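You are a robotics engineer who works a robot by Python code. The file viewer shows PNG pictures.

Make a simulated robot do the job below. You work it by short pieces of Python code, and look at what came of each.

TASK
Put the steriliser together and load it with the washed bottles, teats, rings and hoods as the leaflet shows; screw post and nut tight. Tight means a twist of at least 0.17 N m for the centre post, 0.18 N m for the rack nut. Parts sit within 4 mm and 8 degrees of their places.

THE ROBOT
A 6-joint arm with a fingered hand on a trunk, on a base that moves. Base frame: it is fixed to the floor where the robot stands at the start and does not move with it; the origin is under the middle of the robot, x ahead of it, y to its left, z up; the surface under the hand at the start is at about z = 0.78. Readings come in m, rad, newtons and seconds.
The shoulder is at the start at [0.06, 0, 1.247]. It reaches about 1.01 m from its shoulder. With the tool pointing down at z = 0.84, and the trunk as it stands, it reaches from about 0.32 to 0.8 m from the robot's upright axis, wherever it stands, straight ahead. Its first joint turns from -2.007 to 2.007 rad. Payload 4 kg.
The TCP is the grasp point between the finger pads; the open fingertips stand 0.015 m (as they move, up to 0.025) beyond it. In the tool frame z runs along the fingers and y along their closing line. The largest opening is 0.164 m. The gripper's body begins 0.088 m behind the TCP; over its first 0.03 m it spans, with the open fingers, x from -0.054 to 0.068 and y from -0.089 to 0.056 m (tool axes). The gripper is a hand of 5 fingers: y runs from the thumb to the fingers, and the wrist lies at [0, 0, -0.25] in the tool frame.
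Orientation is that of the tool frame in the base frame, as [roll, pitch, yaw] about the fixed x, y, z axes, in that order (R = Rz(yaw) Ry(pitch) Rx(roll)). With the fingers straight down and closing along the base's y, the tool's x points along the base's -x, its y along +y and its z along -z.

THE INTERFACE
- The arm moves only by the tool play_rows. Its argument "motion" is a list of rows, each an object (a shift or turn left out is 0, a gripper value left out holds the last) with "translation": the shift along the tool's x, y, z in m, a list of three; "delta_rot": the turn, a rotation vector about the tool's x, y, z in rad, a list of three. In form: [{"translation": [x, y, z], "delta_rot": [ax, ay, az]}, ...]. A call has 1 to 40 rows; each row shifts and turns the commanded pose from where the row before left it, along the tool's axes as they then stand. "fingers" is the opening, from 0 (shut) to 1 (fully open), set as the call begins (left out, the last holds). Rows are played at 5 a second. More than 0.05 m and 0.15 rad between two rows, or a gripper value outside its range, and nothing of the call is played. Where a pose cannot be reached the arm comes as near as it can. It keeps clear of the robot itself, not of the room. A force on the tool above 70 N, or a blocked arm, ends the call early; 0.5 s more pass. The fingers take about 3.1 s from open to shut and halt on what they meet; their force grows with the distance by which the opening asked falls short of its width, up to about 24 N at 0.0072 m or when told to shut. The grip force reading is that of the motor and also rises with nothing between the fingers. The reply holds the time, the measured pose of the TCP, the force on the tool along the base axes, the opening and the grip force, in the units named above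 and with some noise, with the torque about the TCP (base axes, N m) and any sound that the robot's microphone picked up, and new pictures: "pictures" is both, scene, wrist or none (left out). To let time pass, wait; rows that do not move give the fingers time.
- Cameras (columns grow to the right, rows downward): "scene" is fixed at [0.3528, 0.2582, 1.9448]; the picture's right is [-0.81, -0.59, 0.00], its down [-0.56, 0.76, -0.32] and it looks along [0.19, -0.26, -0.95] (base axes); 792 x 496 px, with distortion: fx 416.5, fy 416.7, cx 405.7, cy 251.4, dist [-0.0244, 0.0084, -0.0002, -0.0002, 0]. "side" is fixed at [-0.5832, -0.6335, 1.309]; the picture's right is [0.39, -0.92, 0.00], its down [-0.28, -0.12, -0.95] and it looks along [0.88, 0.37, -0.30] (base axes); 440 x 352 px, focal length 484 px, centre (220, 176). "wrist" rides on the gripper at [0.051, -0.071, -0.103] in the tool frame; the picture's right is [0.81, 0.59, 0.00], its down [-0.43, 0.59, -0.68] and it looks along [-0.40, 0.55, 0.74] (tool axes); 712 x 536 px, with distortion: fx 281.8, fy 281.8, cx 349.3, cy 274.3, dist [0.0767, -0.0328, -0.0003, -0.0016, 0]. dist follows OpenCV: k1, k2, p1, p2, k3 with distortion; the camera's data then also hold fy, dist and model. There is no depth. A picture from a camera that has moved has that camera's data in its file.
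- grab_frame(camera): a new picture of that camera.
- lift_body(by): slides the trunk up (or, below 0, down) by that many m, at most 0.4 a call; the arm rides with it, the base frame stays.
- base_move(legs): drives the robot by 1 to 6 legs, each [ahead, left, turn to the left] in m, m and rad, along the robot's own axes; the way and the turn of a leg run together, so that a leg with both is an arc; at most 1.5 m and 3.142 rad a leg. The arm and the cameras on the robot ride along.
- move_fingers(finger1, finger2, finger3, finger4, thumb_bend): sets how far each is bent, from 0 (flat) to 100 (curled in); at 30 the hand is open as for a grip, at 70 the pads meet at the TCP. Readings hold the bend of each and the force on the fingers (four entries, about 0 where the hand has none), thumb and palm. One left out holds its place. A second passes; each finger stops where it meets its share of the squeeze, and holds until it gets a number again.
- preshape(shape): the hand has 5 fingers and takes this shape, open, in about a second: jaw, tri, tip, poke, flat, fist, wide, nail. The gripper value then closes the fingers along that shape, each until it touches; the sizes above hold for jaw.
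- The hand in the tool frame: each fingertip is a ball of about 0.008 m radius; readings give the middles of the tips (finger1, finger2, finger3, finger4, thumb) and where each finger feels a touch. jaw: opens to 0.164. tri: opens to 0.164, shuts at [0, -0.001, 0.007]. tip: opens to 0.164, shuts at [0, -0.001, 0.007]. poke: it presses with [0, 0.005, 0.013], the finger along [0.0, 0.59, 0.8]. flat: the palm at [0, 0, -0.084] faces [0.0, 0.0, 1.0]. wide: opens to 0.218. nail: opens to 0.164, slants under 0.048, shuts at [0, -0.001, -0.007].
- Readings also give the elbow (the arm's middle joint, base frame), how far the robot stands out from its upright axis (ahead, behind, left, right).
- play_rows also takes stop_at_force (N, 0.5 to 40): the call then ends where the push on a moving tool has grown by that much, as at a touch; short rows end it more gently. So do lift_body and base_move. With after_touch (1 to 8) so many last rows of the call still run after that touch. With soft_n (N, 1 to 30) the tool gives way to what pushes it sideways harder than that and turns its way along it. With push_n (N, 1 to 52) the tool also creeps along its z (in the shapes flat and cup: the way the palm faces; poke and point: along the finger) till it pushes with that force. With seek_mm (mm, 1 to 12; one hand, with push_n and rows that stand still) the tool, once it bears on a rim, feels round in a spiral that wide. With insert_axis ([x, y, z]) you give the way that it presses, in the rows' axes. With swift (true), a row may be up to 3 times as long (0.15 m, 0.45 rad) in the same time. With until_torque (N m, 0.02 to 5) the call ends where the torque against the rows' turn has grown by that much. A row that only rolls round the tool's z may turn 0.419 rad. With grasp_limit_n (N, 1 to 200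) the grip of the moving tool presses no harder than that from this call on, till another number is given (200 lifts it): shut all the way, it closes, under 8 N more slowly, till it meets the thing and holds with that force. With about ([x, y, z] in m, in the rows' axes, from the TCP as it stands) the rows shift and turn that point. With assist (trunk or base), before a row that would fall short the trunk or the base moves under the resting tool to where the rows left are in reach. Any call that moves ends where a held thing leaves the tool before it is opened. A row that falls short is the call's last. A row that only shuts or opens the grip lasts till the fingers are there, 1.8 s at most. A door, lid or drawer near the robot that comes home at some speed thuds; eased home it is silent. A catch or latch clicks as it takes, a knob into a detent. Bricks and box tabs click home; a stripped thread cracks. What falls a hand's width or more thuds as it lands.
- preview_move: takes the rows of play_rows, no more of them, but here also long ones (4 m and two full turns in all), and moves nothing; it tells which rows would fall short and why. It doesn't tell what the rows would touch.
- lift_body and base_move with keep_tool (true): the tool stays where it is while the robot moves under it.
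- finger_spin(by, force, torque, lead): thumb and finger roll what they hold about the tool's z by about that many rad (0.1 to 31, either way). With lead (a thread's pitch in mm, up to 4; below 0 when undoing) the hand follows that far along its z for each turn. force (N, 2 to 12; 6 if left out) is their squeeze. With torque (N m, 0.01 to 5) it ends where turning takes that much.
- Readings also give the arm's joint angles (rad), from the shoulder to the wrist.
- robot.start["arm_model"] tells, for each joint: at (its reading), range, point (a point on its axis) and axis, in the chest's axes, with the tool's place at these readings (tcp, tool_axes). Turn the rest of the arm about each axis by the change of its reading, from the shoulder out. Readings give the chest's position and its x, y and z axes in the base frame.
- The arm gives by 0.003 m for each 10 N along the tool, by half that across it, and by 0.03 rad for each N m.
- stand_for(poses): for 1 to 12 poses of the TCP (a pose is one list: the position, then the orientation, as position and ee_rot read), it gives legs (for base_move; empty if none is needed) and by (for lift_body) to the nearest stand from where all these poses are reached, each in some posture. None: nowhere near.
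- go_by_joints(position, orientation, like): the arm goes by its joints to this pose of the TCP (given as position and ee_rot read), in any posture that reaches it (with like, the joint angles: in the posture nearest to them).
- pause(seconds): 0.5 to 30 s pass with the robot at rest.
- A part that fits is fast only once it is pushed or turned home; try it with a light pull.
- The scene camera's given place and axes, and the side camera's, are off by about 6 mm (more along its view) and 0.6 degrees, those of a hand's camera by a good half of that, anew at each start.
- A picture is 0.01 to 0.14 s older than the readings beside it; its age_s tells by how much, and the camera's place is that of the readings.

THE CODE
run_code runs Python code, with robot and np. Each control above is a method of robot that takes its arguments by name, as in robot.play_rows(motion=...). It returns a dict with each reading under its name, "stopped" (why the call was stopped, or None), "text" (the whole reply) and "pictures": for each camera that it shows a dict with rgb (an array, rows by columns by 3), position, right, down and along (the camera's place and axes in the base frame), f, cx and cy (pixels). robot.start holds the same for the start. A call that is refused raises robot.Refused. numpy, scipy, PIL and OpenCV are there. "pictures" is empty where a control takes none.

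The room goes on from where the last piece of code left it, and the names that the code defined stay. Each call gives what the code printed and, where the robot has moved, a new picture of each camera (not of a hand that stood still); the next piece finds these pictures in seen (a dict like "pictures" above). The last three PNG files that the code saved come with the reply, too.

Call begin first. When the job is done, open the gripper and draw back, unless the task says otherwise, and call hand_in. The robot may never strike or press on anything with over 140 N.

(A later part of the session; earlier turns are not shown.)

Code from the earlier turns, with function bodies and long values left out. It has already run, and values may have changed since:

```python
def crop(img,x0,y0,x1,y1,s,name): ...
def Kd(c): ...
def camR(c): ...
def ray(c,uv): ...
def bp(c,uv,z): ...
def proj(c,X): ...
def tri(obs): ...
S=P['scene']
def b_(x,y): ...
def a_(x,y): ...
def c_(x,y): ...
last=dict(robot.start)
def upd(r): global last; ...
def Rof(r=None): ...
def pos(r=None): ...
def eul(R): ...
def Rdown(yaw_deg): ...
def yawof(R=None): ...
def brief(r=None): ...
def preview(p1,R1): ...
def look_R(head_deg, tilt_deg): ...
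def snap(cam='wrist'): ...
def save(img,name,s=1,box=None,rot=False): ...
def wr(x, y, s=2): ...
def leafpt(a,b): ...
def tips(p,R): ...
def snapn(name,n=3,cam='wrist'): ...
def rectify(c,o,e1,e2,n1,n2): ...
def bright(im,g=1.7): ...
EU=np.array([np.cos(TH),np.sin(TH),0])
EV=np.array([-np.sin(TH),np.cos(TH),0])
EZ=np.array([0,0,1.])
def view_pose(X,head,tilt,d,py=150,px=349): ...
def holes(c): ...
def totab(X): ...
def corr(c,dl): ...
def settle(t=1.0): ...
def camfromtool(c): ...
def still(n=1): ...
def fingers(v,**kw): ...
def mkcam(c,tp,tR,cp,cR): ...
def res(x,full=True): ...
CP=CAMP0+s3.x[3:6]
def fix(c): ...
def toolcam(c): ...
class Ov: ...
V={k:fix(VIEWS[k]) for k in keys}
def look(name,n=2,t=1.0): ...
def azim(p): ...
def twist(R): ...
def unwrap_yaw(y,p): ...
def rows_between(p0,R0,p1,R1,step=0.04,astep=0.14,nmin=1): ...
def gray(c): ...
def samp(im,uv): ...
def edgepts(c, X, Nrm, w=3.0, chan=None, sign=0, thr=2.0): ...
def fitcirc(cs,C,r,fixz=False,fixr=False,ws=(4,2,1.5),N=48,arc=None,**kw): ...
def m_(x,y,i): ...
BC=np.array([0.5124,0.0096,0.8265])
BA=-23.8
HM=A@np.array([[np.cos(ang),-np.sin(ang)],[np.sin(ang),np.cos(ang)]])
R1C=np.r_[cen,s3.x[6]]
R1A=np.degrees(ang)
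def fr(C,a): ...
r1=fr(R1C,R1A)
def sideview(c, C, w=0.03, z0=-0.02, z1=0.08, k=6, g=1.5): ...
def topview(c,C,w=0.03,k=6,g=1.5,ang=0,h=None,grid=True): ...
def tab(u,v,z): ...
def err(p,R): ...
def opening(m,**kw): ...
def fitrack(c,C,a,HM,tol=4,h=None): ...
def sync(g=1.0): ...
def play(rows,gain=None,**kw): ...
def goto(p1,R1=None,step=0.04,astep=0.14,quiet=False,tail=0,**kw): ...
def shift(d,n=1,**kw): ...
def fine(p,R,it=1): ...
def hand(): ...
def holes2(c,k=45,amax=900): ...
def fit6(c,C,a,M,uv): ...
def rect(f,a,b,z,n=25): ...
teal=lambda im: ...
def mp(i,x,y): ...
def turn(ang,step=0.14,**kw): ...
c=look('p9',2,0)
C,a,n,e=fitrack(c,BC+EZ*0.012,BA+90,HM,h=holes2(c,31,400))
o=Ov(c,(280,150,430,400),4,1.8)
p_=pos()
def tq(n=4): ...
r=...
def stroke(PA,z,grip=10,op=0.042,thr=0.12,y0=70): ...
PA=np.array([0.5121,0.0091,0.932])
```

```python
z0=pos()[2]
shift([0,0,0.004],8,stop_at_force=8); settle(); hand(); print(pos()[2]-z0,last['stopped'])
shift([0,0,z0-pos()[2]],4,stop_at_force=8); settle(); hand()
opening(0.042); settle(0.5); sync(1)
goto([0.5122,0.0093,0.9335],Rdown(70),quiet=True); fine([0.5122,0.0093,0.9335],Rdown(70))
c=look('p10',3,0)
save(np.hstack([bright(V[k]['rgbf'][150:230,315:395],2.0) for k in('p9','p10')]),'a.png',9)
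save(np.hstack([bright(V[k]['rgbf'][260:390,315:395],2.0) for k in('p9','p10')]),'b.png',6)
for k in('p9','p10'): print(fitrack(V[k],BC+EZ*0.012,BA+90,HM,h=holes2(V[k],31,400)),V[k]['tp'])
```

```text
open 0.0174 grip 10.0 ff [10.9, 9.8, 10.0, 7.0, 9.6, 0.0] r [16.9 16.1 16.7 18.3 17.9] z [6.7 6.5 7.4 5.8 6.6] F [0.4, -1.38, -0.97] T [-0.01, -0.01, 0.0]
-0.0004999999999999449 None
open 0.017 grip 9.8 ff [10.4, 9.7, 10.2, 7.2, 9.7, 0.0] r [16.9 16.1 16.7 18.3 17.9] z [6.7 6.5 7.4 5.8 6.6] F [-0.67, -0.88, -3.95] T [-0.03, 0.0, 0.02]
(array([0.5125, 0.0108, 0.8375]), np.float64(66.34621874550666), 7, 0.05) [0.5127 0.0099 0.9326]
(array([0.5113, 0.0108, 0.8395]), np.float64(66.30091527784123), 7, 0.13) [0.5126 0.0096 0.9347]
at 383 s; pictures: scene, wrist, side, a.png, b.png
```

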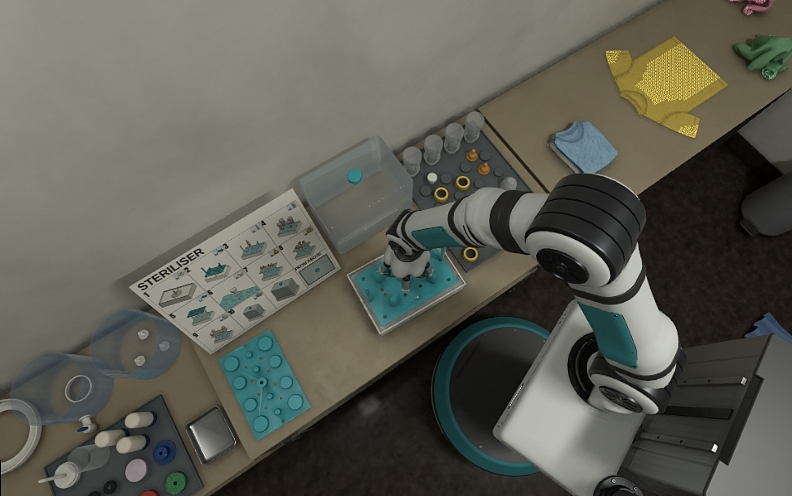

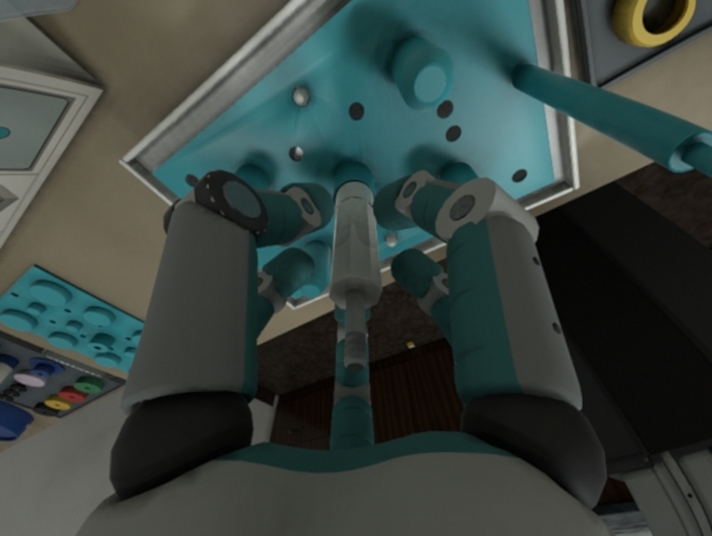

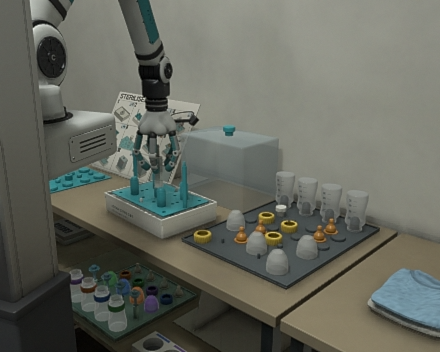

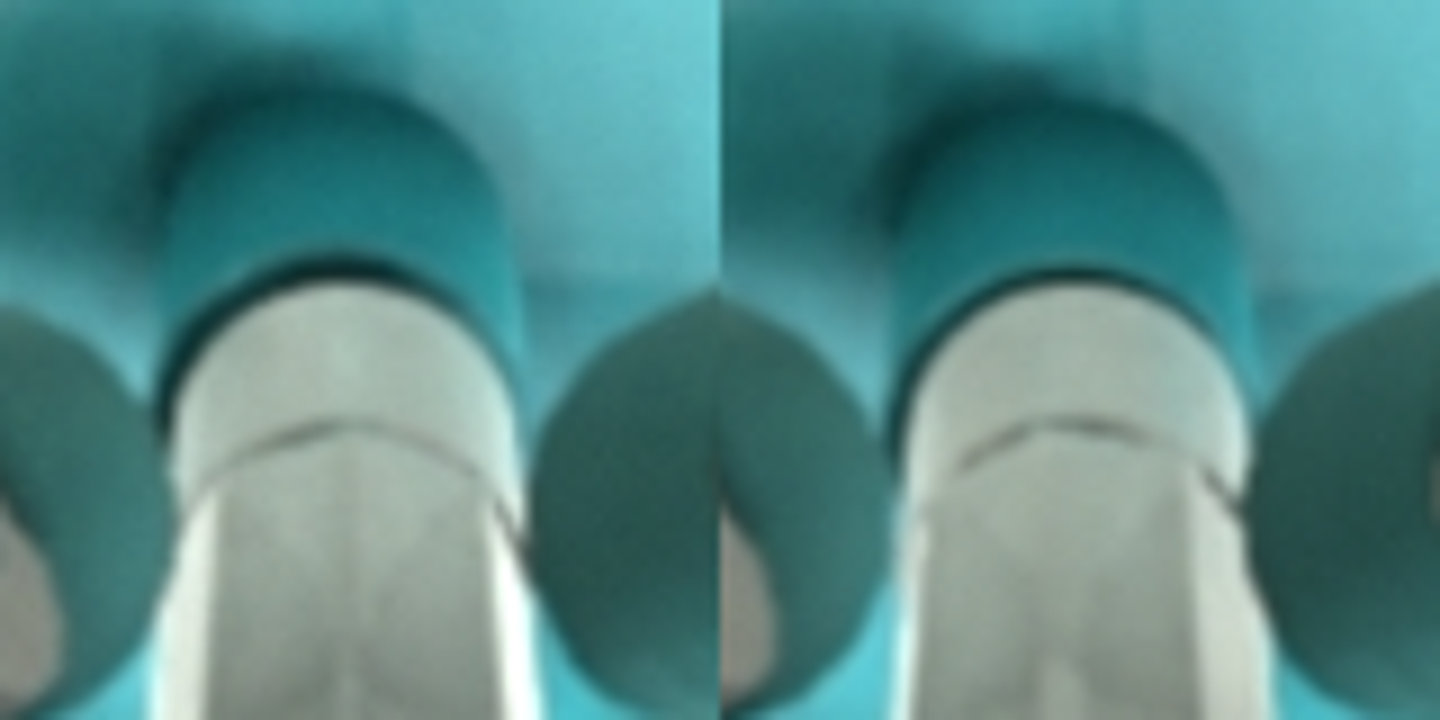

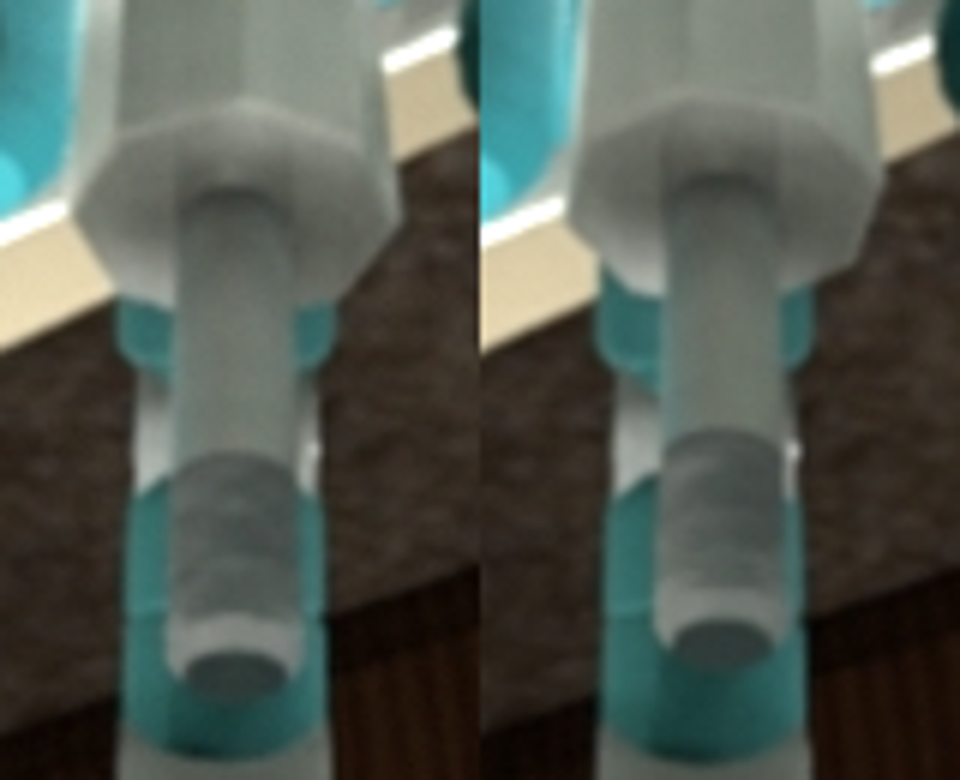

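```python
goto([0.5120,0.0096,0.932],Rdown(70),quiet=True)
fingers(0.0,grasp_limit_n=10); settle(1.5); hand()
for k in range(4):
    r=turn(1.35,step=0.07,push_n=3,until_torque=0.12); brief()
    if r['stopped']: break
print(tq()); hand()
```

```text
open 0.0187 grip 6.8 ff [7.5, 7.1, 5.5, 5.9, 7.6, 0.0] r [18.2 17.5 18.  17.  16.3] z [6.7 6.9 5.9 5.3 8. ] F [0.77, -1.63, -0.15] T [-0.01, -0.03, -0.03]
t 391.6 p [0.5124 0.0086 0.9309] yaw -7.4 z [-0.004  0.003 -1.   ] F [-1.5, -1.7, 3.7] T [-0.04, 0.02, 0.04] open 0.0187 ff [11.1, 9.5, 7.8, 9.3, 10.8, 0.0] q [-0.017, 0.583, 0.0, 2.068, 0.005, 0.492, -1.429]  
t 396.1 p [0.5115 0.0096 0.9305] yaw -84.5 z [-0.003 -0.    -1.   ] F [-1.7, -1.4, 3.5] T [0.0, 0.0, 0.05] open 0.0188 ff [9.3, 9.3, 6.9, 8.6, 9.9, 0.0] q [-0.017, 0.581, 0.0, 2.072, 0.007, 0.49, -0.084]  
t 400.4 p [0.5127 0.0102 0.9294] yaw -161.9 z [-0.003  0.007 -1.   ] F [-1.9, -0.4, 3.0] T [-0.02, 0.02, 0.01] open 0.0188 ff [9.9, 10.4, 8.7, 9.1, 10.4, 0.1] q [-0.017, 0.585, 0.0, 2.068, 0.012, 0.49, 1.262]  
t 404.8 p [0.5114 0.011  0.9298] yaw 120.9 z [-0.001 -0.001 -1.   ] F [2.2, 1.4, 3.5] T [-0.05, -0.01, 0.04] open 0.0182 ff [10.6, 10.6, 7.7, 9.1, 11.2, 0.0] q [-0.019, 0.583, 0.0, 2.07, 0.0, 0.487, 2.621]  
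(array([-0.015, -0.035,  0.048]), array([2.23, 0.64, 2.65]))
open 0.019 grip 10.0 ff [10.4, 10.4, 7.9, 9.2, 11.2, 0.0] r [16.4 17.2 18.3 16.8 16. ] z [6.3 6.1 6.2 6.  6.7] F [2.35, 0.63, 2.43] T [-0.05, -0.03, 0.04]
at 407 s; pictures: scene, wrist, side
```

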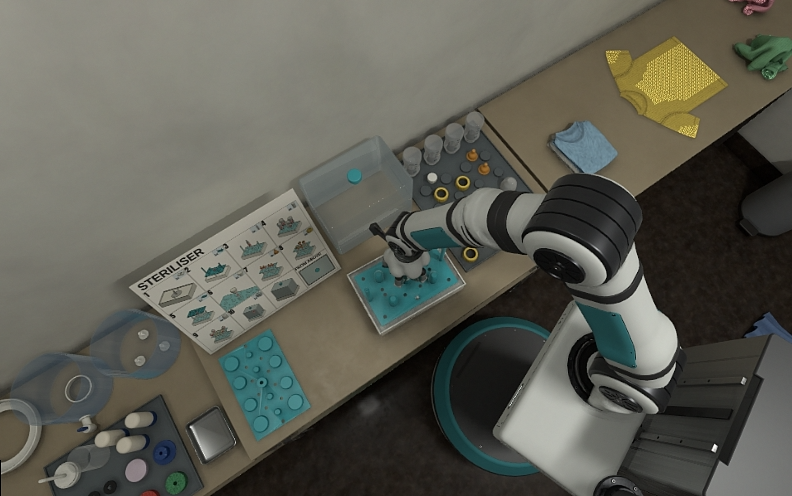

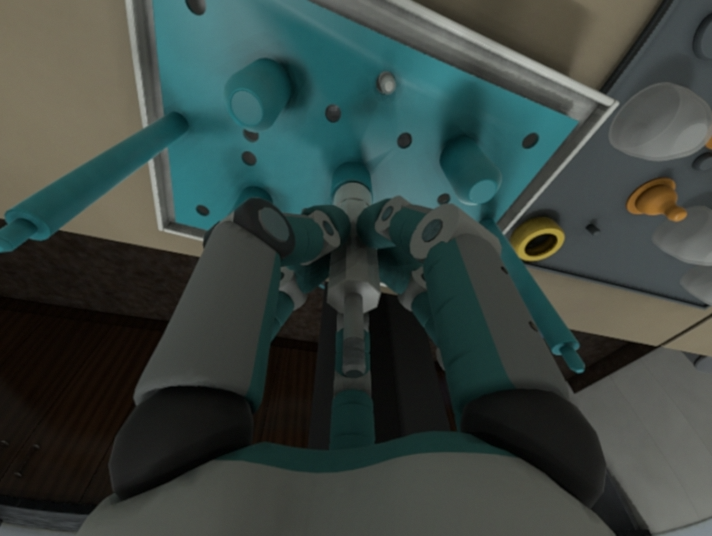

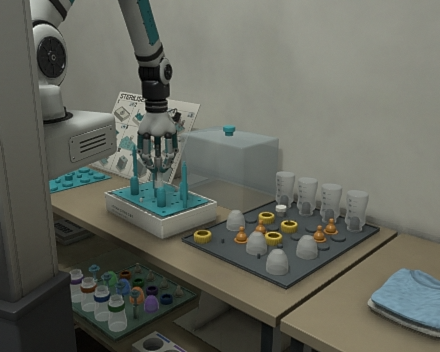

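```python
stroke([0.5120,0.0097],0.930,grip=12)
```

```text
(array([-0.8, -1.2,  0.4]), array([-0.23,  0.05,  0.29]))
open 0.0197 grip 9.1 ff [10.8, 10.4, 9.4, 8.3, 8.9, 0.0] r [17.9 17.1 16.2 16.4 18.1] z [6.8 6.4 7.1 6.  6. ] F [-1.76, -0.7, 0.07] T [-0.01, 0.0, 0.0]
t 424.9 p [0.5117 0.0104 0.9299] yaw 42.3 z [-0.001 -0.003 -1.   ] F [-0.8, -1.7, 0.9] T [0.0, 0.0, 0.09] open 0.0193 ff [12.4, 12.7, 10.5, 9.8, 10.7, 0.0] q [-0.023, 0.585, 0.0, 2.07, -0.005, 0.487, -2.281] STOP: stopped in row 8: the torque grew by the amount asked; the commanded pose is now the measured one
(array([0.018, 0.02 , 0.08 ]), array([-1.47, -1.33,  0.43]))
open 0.0196 grip 12.4 ff [12.4, 12.9, 10.4, 10.1, 10.6, 0.0] r [17.9 15.7 16.2 16.4 18.1] z [6.8 7.  7.1 6.  6. ] F [-1.38, -1.31, 0.36] T [0.04, 0.02, 0.06]
at 427 s; pictures: scene, wrist, side
```

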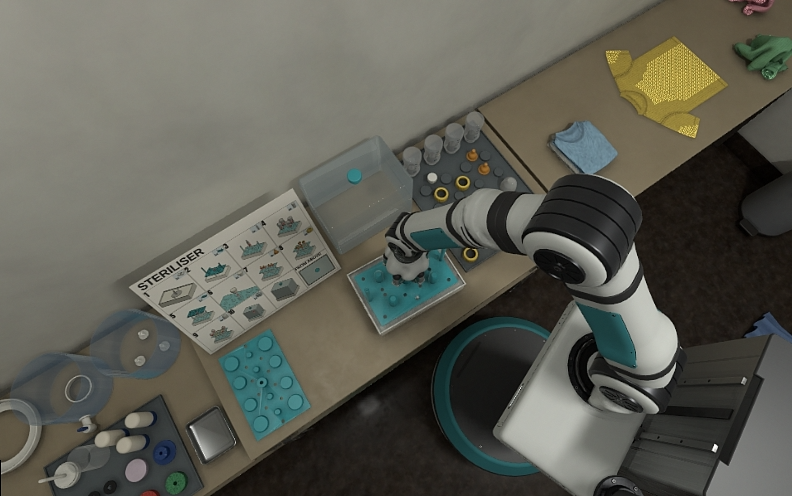

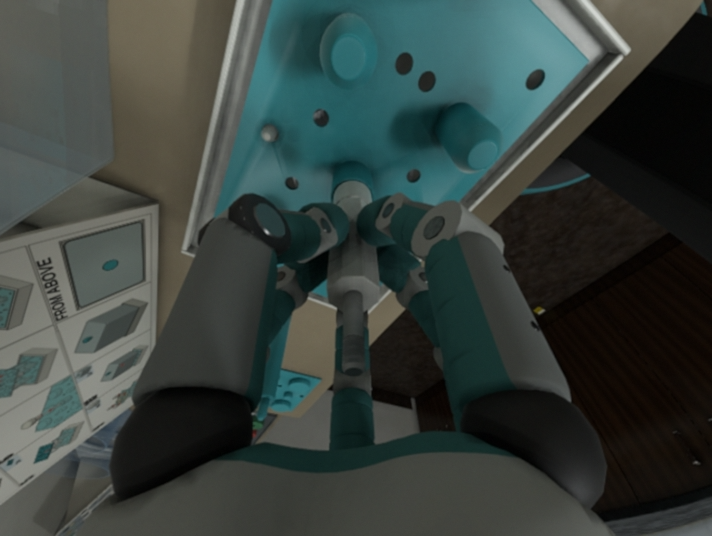

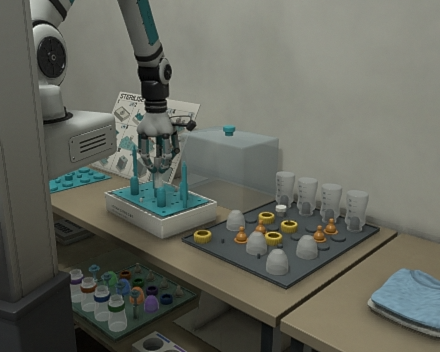

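```python
fingers(0.0,grasp_limit_n=18); settle(1.0)
def tighten(target,step=0.04,nmax=25,push=6):
    for i in range(nmax):
        r=play([{'delta_rot':[0,0,step/2]}]*2,push_n=push); t1=last['wrist_torque'][2]; T,F=tq(3)
        snd=[l for l in r['text'].split('\n') if 'sound' in l or 'crack' in l]
        print('yaw %.1f'%yawof(),'Tz',t1,T,F,last['finger forces'],snd)
        if T[2]>=target: break
tighten(0.245,nmax=12)
c=look('p11',2,0); print(fitrack(c,BC+EZ*0.012,BA+90,HM,h=holes2(c,31,400)))
```

```text
yaw 40.0 Tz 0.13 [0.027 0.017 0.147] [-2.1  -0.89  7.13] [18.1, 20.0, 16.7, 15.8, 17.0, 0.1] []
yaw 37.7 Tz 0.18 [-0.007  0.033  0.15 ] [-2.5  -1.1   4.94] [18.7, 19.8, 16.5, 15.8, 16.8, 0.1] []
yaw 35.4 Tz 0.17 [0.017 0.023 0.137] [-2.09 -1.05  5.28] [18.6, 20.3, 16.6, 15.9, 17.1, 0.0] []
yaw 33.2 Tz 0.2 [-0.003 -0.013  0.177] [-2.38 -1.46  5.52] [18.8, 20.2, 16.5, 15.8, 16.8, 0.1] []
yaw 31.0 Tz 0.18 [ 0.047 -0.007  0.187] [-2.29 -1.09  5.11] [18.9, 20.1, 16.7, 15.8, 16.6, 0.0] []
yaw 28.9 Tz 0.19 [ 0.037 -0.03   0.2  ] [-2.42 -1.44  5.23] [18.8, 20.2, 17.0, 15.8, 17.0, 0.0] []
yaw 26.4 Tz 0.23 [ 0.05 -0.03  0.19] [-2.78 -1.23  7.38] [19.4, 20.6, 17.3, 16.1, 17.3, 0.0] []
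yaw 24.2 Tz 0.22 [ 0.033 -0.017  0.21 ] [-2.79 -1.23  7.  ] [19.0, 20.4, 16.6, 15.9, 16.8, 0.1] []
yaw 21.7 Tz 0.25 [ 0.017 -0.003  0.23 ] [-2.64 -1.12  6.82] [19.0, 20.1, 17.0, 15.6, 16.9, 0.0] []
yaw 19.6 Tz 0.22 [ 0.047 -0.023  0.25 ] [-2.62 -1.31  7.4 ] [18.9, 20.1, 16.9, 15.6, 17.1, 0.0] []
(array([0.5126, 0.0112, 0.8385]), np.float64(66.49756923467142), 7, 0.18)
at 453 s; pictures: scene, wrist, side
```

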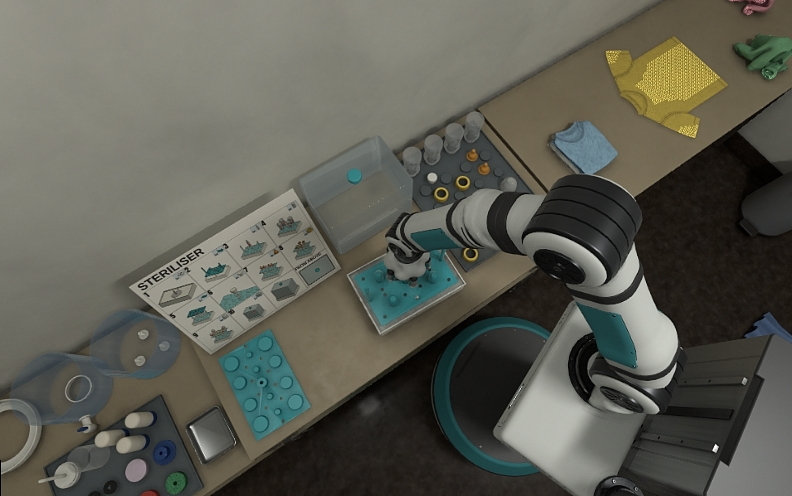

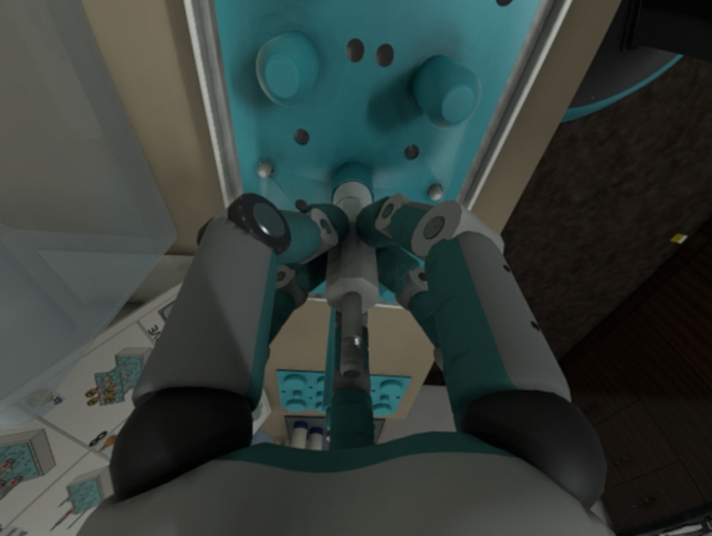

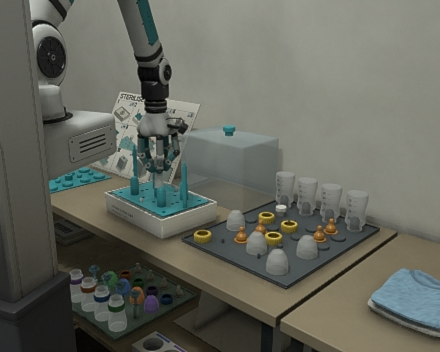

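```python
tighten(0.255,nmax=1); print(tq(8))
opening(0.046); settle(0.5); sync(1); print(tq(4))
goto([0.512,0.0098,1.06],Rdown(20),step=0.02)
goto([0.50,-0.02,1.08],Rdown(-78))
upd(robot.preshape(shape='jaw'))
c=look('p12'); print(fitrack(c,BC+EZ*0.012,BA+90,HM))
# bottles and wall from the stored views
b3=V['m3'];b1=V['m1']
for j,(u1,u3) in enumerate([((1116,678),(1050,1198)),((1220,678),(1177,1200)),((1323,679),(1297,1202)),((1427,681),(1419,1205))]):
    X,e=tri([(b1,mp(1,*u1)),(b3,mp(3,*u3))]); print(X,totab(X),e)
print('wall',totab(bp(b3,mp(3,1240,1160),0.78)),totab(bp(b1,mp(1,1270,628),0.78)))
print('lid corner',totab(bp(b3,mp(3,1594,926),0.78)),totab(bp(b3,mp(3,1473,1140),0.78)))
```

```text
yaw 17.2 Tz 0.24 [ 0.013 -0.02   0.23 ] [-2.68 -1.48  6.83] [19.0, 20.2, 17.1, 15.6, 17.3, 0.1] []
(array([ 0.034, -0.032,  0.26 ]), array([-2.69, -0.98,  7.21]))
(array([ 0.002, -0.005, -0.005]), array([-0.05,  0.06, -0.24]))
t 466.0 p [0.5107 0.01   1.0565] yaw 19.2 z [ 0.003 -0.005 -1.   ] F [0.8, 0.2, -0.4] T [0.0, 0.02, 0.01] open 0.0469 ff [0.0, 0.1, 0.0, 0.0, 0.1, 0.0] q [-0.021, 0.298, 0.0, 2.075, -0.003, 0.766, -1.881]  
t 469.0 p [ 0.4992 -0.0211  1.0795] yaw -78.7 z [-0.006  0.003 -1.   ] F [-0.1, 0.8, -1.2] T [0.01, -0.04, 0.0] open 0.0469 ff [0.1, 0.0, 0.0, 0.1, 0.0, 0.0] q [0.051, 0.239, 0.0, 2.094, 0.003, 0.812, -0.251]  
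(array([0.5116, 0.01  , 0.8404]), np.float64(66.32885592854923), 13, 0.07)
[ 0.6281 -0.5068  0.8836] [ 0.7617 -0.2667  0.8836] [array([ 0., -0.]), array([-0.,  0.])]
[ 0.6611 -0.4389  0.879 ] [ 0.77   -0.1917  0.879 ] [array([ 0.5, -0.5]), array([-0.6,  0.5])]
[ 0.6812 -0.3654  0.8839] [ 0.7643 -0.1157  0.8839] [array([ 0.5, -0.3]), array([-0.6,  0.3])]
[ 0.7061 -0.2946  0.8858] [ 0.764  -0.0407  0.8858] [array([ 0.6, -0. ]), array([-0.7,  0. ])]
wall [ 0.8453 -0.1593  0.78  ] [ 0.8461 -0.1566  0.78  ]
lid corner [0.6572 0.0414 0.78  ] [0.8209 0.0297 0.78  ]
at 471 s; pictures: scene, wrist, side
```

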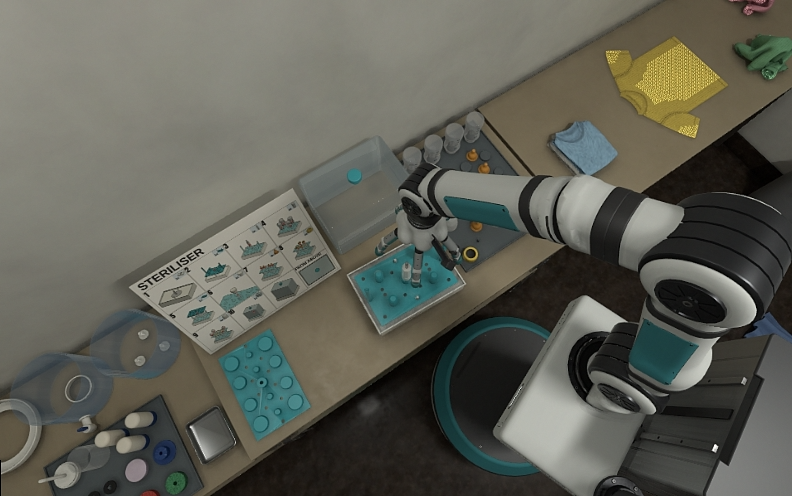

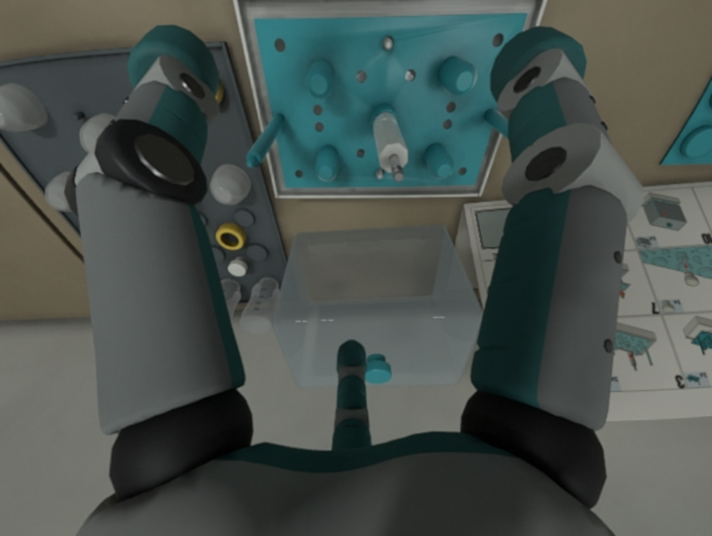

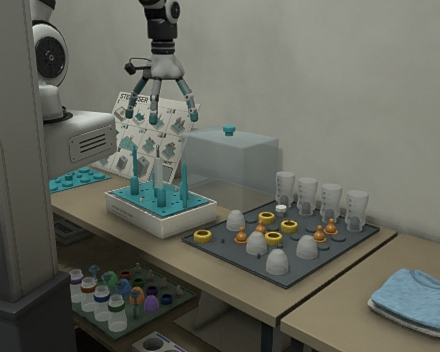

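```python
for n_,u,z in [('blue',(760,325),0.0),('blue2',(750,335),0.0),('bin',(742,222),0.0),('bin top',(790,200),0.3),('white',(745,135),0.0),('base L',(431,385),0.25),('base T',(500,317),0.25)]:
    print(n_,totab(bp(S,u,z)))
tc=toolcam(V['p12'])
def onplane(uv,ang,off):
    a=np.radians(ang); e=np.array([np.cos(a),np.sin(a),0]); nrm=np.array([-e[1],e[0],0]); 
    if nrm@CP<0: nrm=-nrm
    v=ray(tc,uv)[0]; t=(off-CP@nrm)/(v@nrm); X=CP+t*v; return np.round([X@e*1000,X[2]*1000],1)
for n_,u in [('open PIP',(545,162)),('open DIP',(528,78)),('46 PIP',(468,202)),('46 DIP',(414,186)),('18 PIP',(436,228)),('18 DIP',(390,210))]:
    print(n_,onplane(u,-18,0.010),onplane(u,-18,0.008))
save(bright(snap('scene')['rgb'],2.0),'a.png',3,box=(420,120,792,496))
```

```text
blue [-0.4481 -1.1885  0.    ]
blue2 [-0.4524 -1.1125  0.    ]
bin [-0.0427 -1.528  -0.    ]
bin top [-0.0485 -1.4982  0.3   ]
white [ 0.3006 -1.9521  0.    ]
base L [0.2171 0.2621 0.25  ]
base T [ 0.2744 -0.1245  0.25  ]
open PIP [ 74.5 -46.4] [ 74.7 -43.8]
open DIP [ 84.8 -16.8] [ 85.5 -12.9]
46 PIP [ 59.6 -39.4] [ 59.1 -36.5]
46 DIP [ 47.9 -11.3] [46.9 -7.1]
18 PIP [ 49.9 -38.6] [ 48.9 -35.7]
18 DIP [ 36.1 -10.4] [34.5 -6.1]
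at 471 s; pictures: a.png
```

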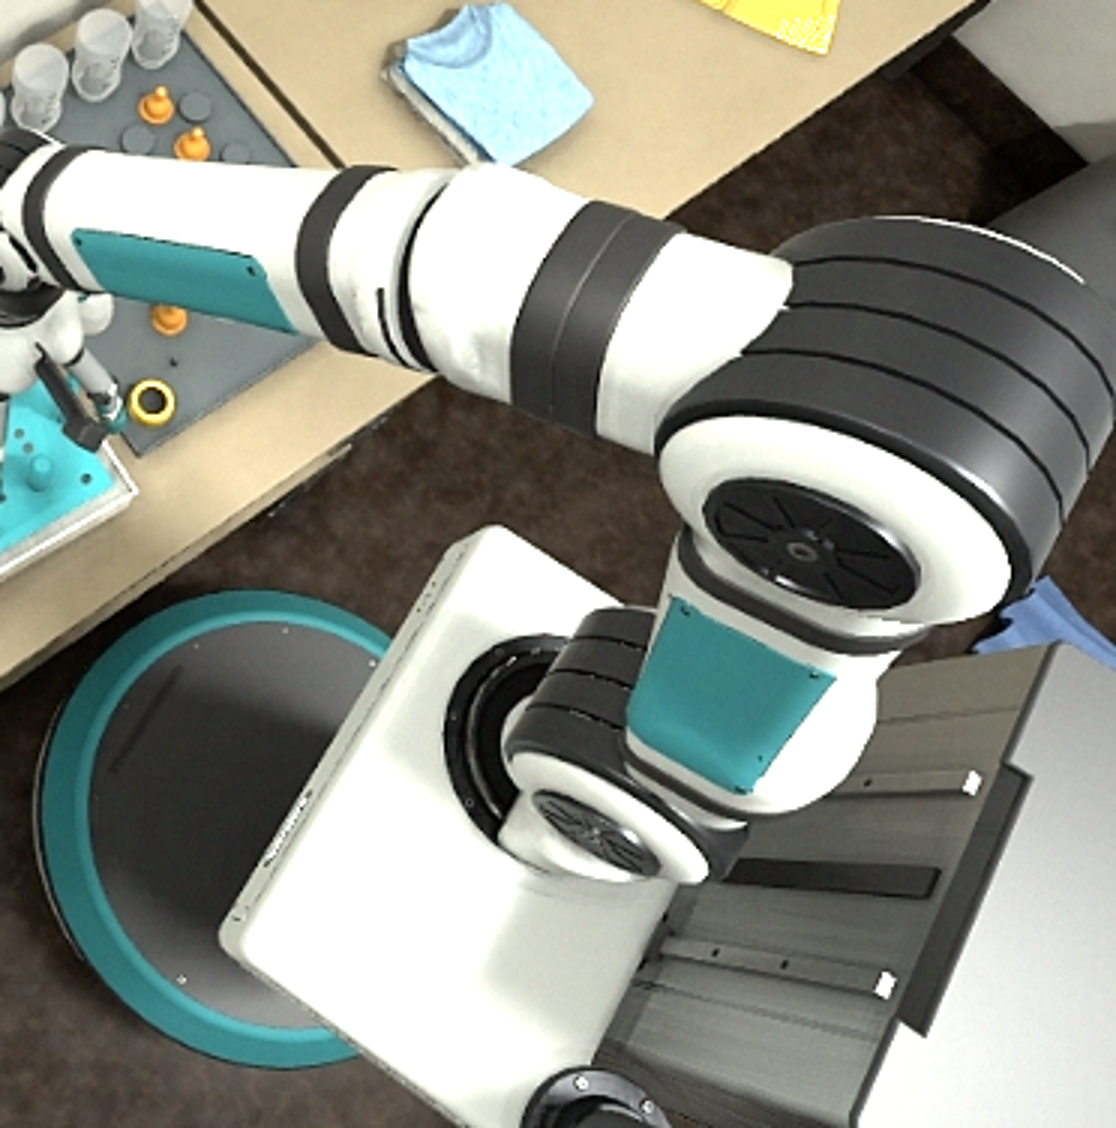

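```python
d=-0.17*EV-0.003*EU
r=upd(robot.base_move(legs=[[float(d[0]),float(d[1]),0.0]])); print(r['stopped'],r['robot x, y, heading']); settle(); sync(1); brief()
goto([0.50,-0.02,1.06],Rdown(-78),quiet=True)
c=look('p13'); print(fitrack(c,BC+EZ*0.012,BA+90,HM), last['robot x, y, heading'])
RC=np.array([0.5121,0.0103,0.8385]); RA=66.35; rk=fr(RC,RA)
cs=[V[k] for k in('k0','k1','p12','p13')]
for sx in(1,-1):
  for sy in(1,-1):
    print(sx,sy,end=' ')
    ks=[V[k] for k in('q1','q2','q3','q4','q7','q8','q9','r6','r7')]
    x,e,n=fitcirc(ks,r1(sx*0.059,sy*0.038,0.05),0.0085,ws=(4,3,2,1.5),sign=-1); A=x[:3]-R1C; a=np.radians(R1A)
    print(np.round([(A[0]*np.cos(a)+A[1]*np.sin(a))*1000,(-A[0]*np.sin(a)+A[1]*np.cos(a))*1000,A[2]*1000,x[3]*1000],1),e,n)
save(np.hstack([sideview(V[k],r1(0.059,0.038,0),0.025,-0.02,0.08,6) for k in('q2','q4','q7','q8','q9')]),'a.png')
```

```text
None [-0.0635, -0.1619, 0.001]
t 473.9 p [ 0.4399 -0.1799  1.078 ] yaw -78.6 z [ 0.     0.001 -1.   ] F [0.3, -0.1, -0.7] T [0.01, 0.0, 0.0] open 0.1639 ff [0.0, 0.1, 0.1, 0.0, 0.1, 0.1] q [0.052, 0.236, 0.0, 2.1, 0.003, 0.808, -0.255]  
(array([0.5121, 0.0099, 0.8387]), np.float64(66.385256761168), 12, 0.07) [-0.0635, -0.1619, 0.001]
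1 1 [61.  37.8 50.7  6.8] 0.27 368
1 -1 [ 61.4 -37.5  49.6   6.7] 0.31 277
-1 1 [-61.5  38.1  50.2   6.7] 0.37 405
-1 -1 [-61.6 -37.3  49.9   6.8] 0.31 400
at 476 s; pictures: scene, wrist, side, a.png
```

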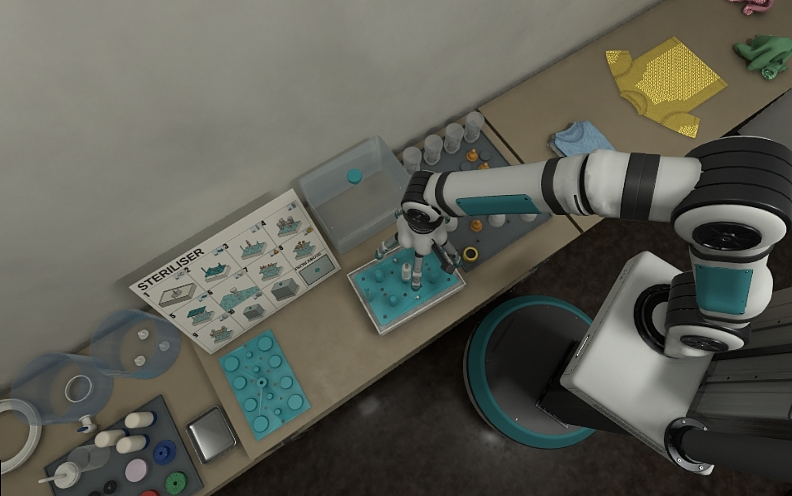

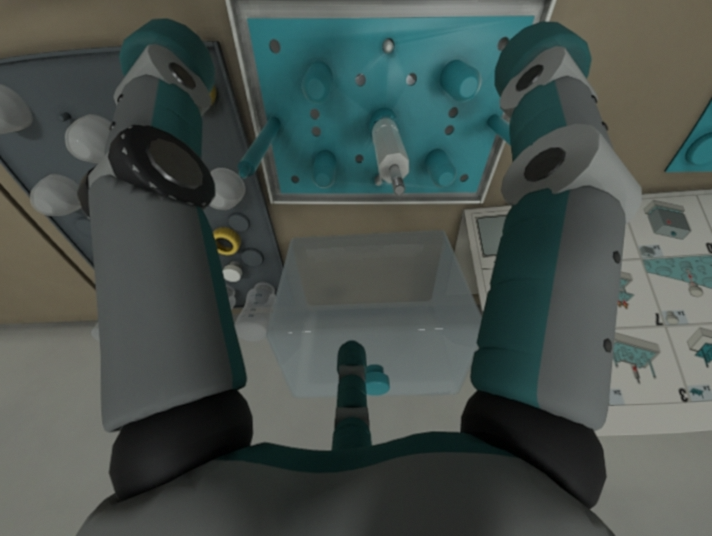

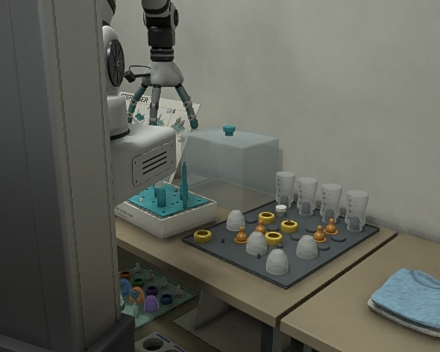

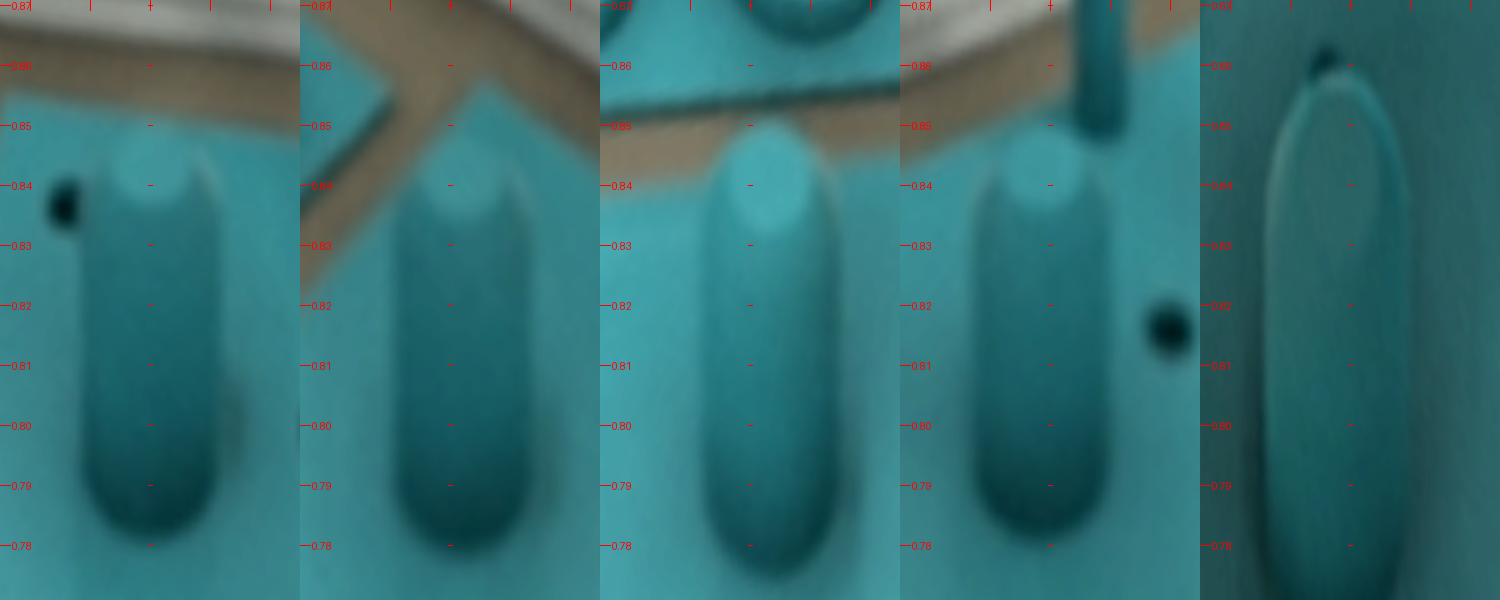

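```python
opening(0.072)
BT=[tab(0.763,v,0.884) for v in(-0.0407,-0.1157,-0.191,-0.2667)]
goto(tab(0.60,-0.10,1.06),Rdown(-80),quiet=True)
goto(tab(0.70,-0.19,0.99),Rdown(-74)); look('o0')
goto(tab(0.735,-0.27,0.97),Rdown(-19.6)); look('o1')
goto(tab(0.735,-0.20,0.97),Rdown(-128)); look('o2')
save(np.hstack([sideview(V[k],[BT[j][0],BT[j][1],0.78],0.04,-0.02,0.13,4.5) for k,j in(('o0',2),('o1',3),('o2',3),('m3',3),('m1',2))]),'a.png')
save(np.hstack([bright(V[k]['rgb'][60:330,230:480],1.5) for k in('o0','o1','o2')]),'b.png',2.4)
```

```text
t 483.0 p [ 0.5961 -0.4143  0.9901] yaw -74.2 z [ 0.002  0.004 -1.   ] F [0.1, 0.6, 0.4] T [0.0, -0.03, -0.01] open 0.0727 ff [0.0, 0.0, 0.0, 0.0, 0.1, 0.0] q [0.407, 0.871, 0.0, 1.318, 0.007, 0.951, -0.686]  
t 486.0 p [ 0.6023 -0.5009  0.9687] yaw -19.7 z [-0.002  0.003 -1.   ] F [-0.4, -0.3, 0.1] T [-0.01, -0.04, 0.0] open 0.0727 ff [0.0, 0.1, 0.0, 0.1, 0.0, 0.0] q [0.518, 1.037, 0.0, 1.068, 0.002, 1.038, -1.747]  
t 490.3 p [ 0.6245 -0.4338  0.9697] yaw -127.7 z [ 0.003  0.003 -1.   ] F [0.4, -0.6, 0.1] T [-0.01, 0.0, 0.01] open 0.0727 ff [0.0, 0.0, 0.0, 0.0, 0.0, 0.1] q [0.417, 1.0, 0.0, 1.134, 0.003, 1.002, 0.241]
at 491 s; pictures: scene, wrist, side, a.png, b.png
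```

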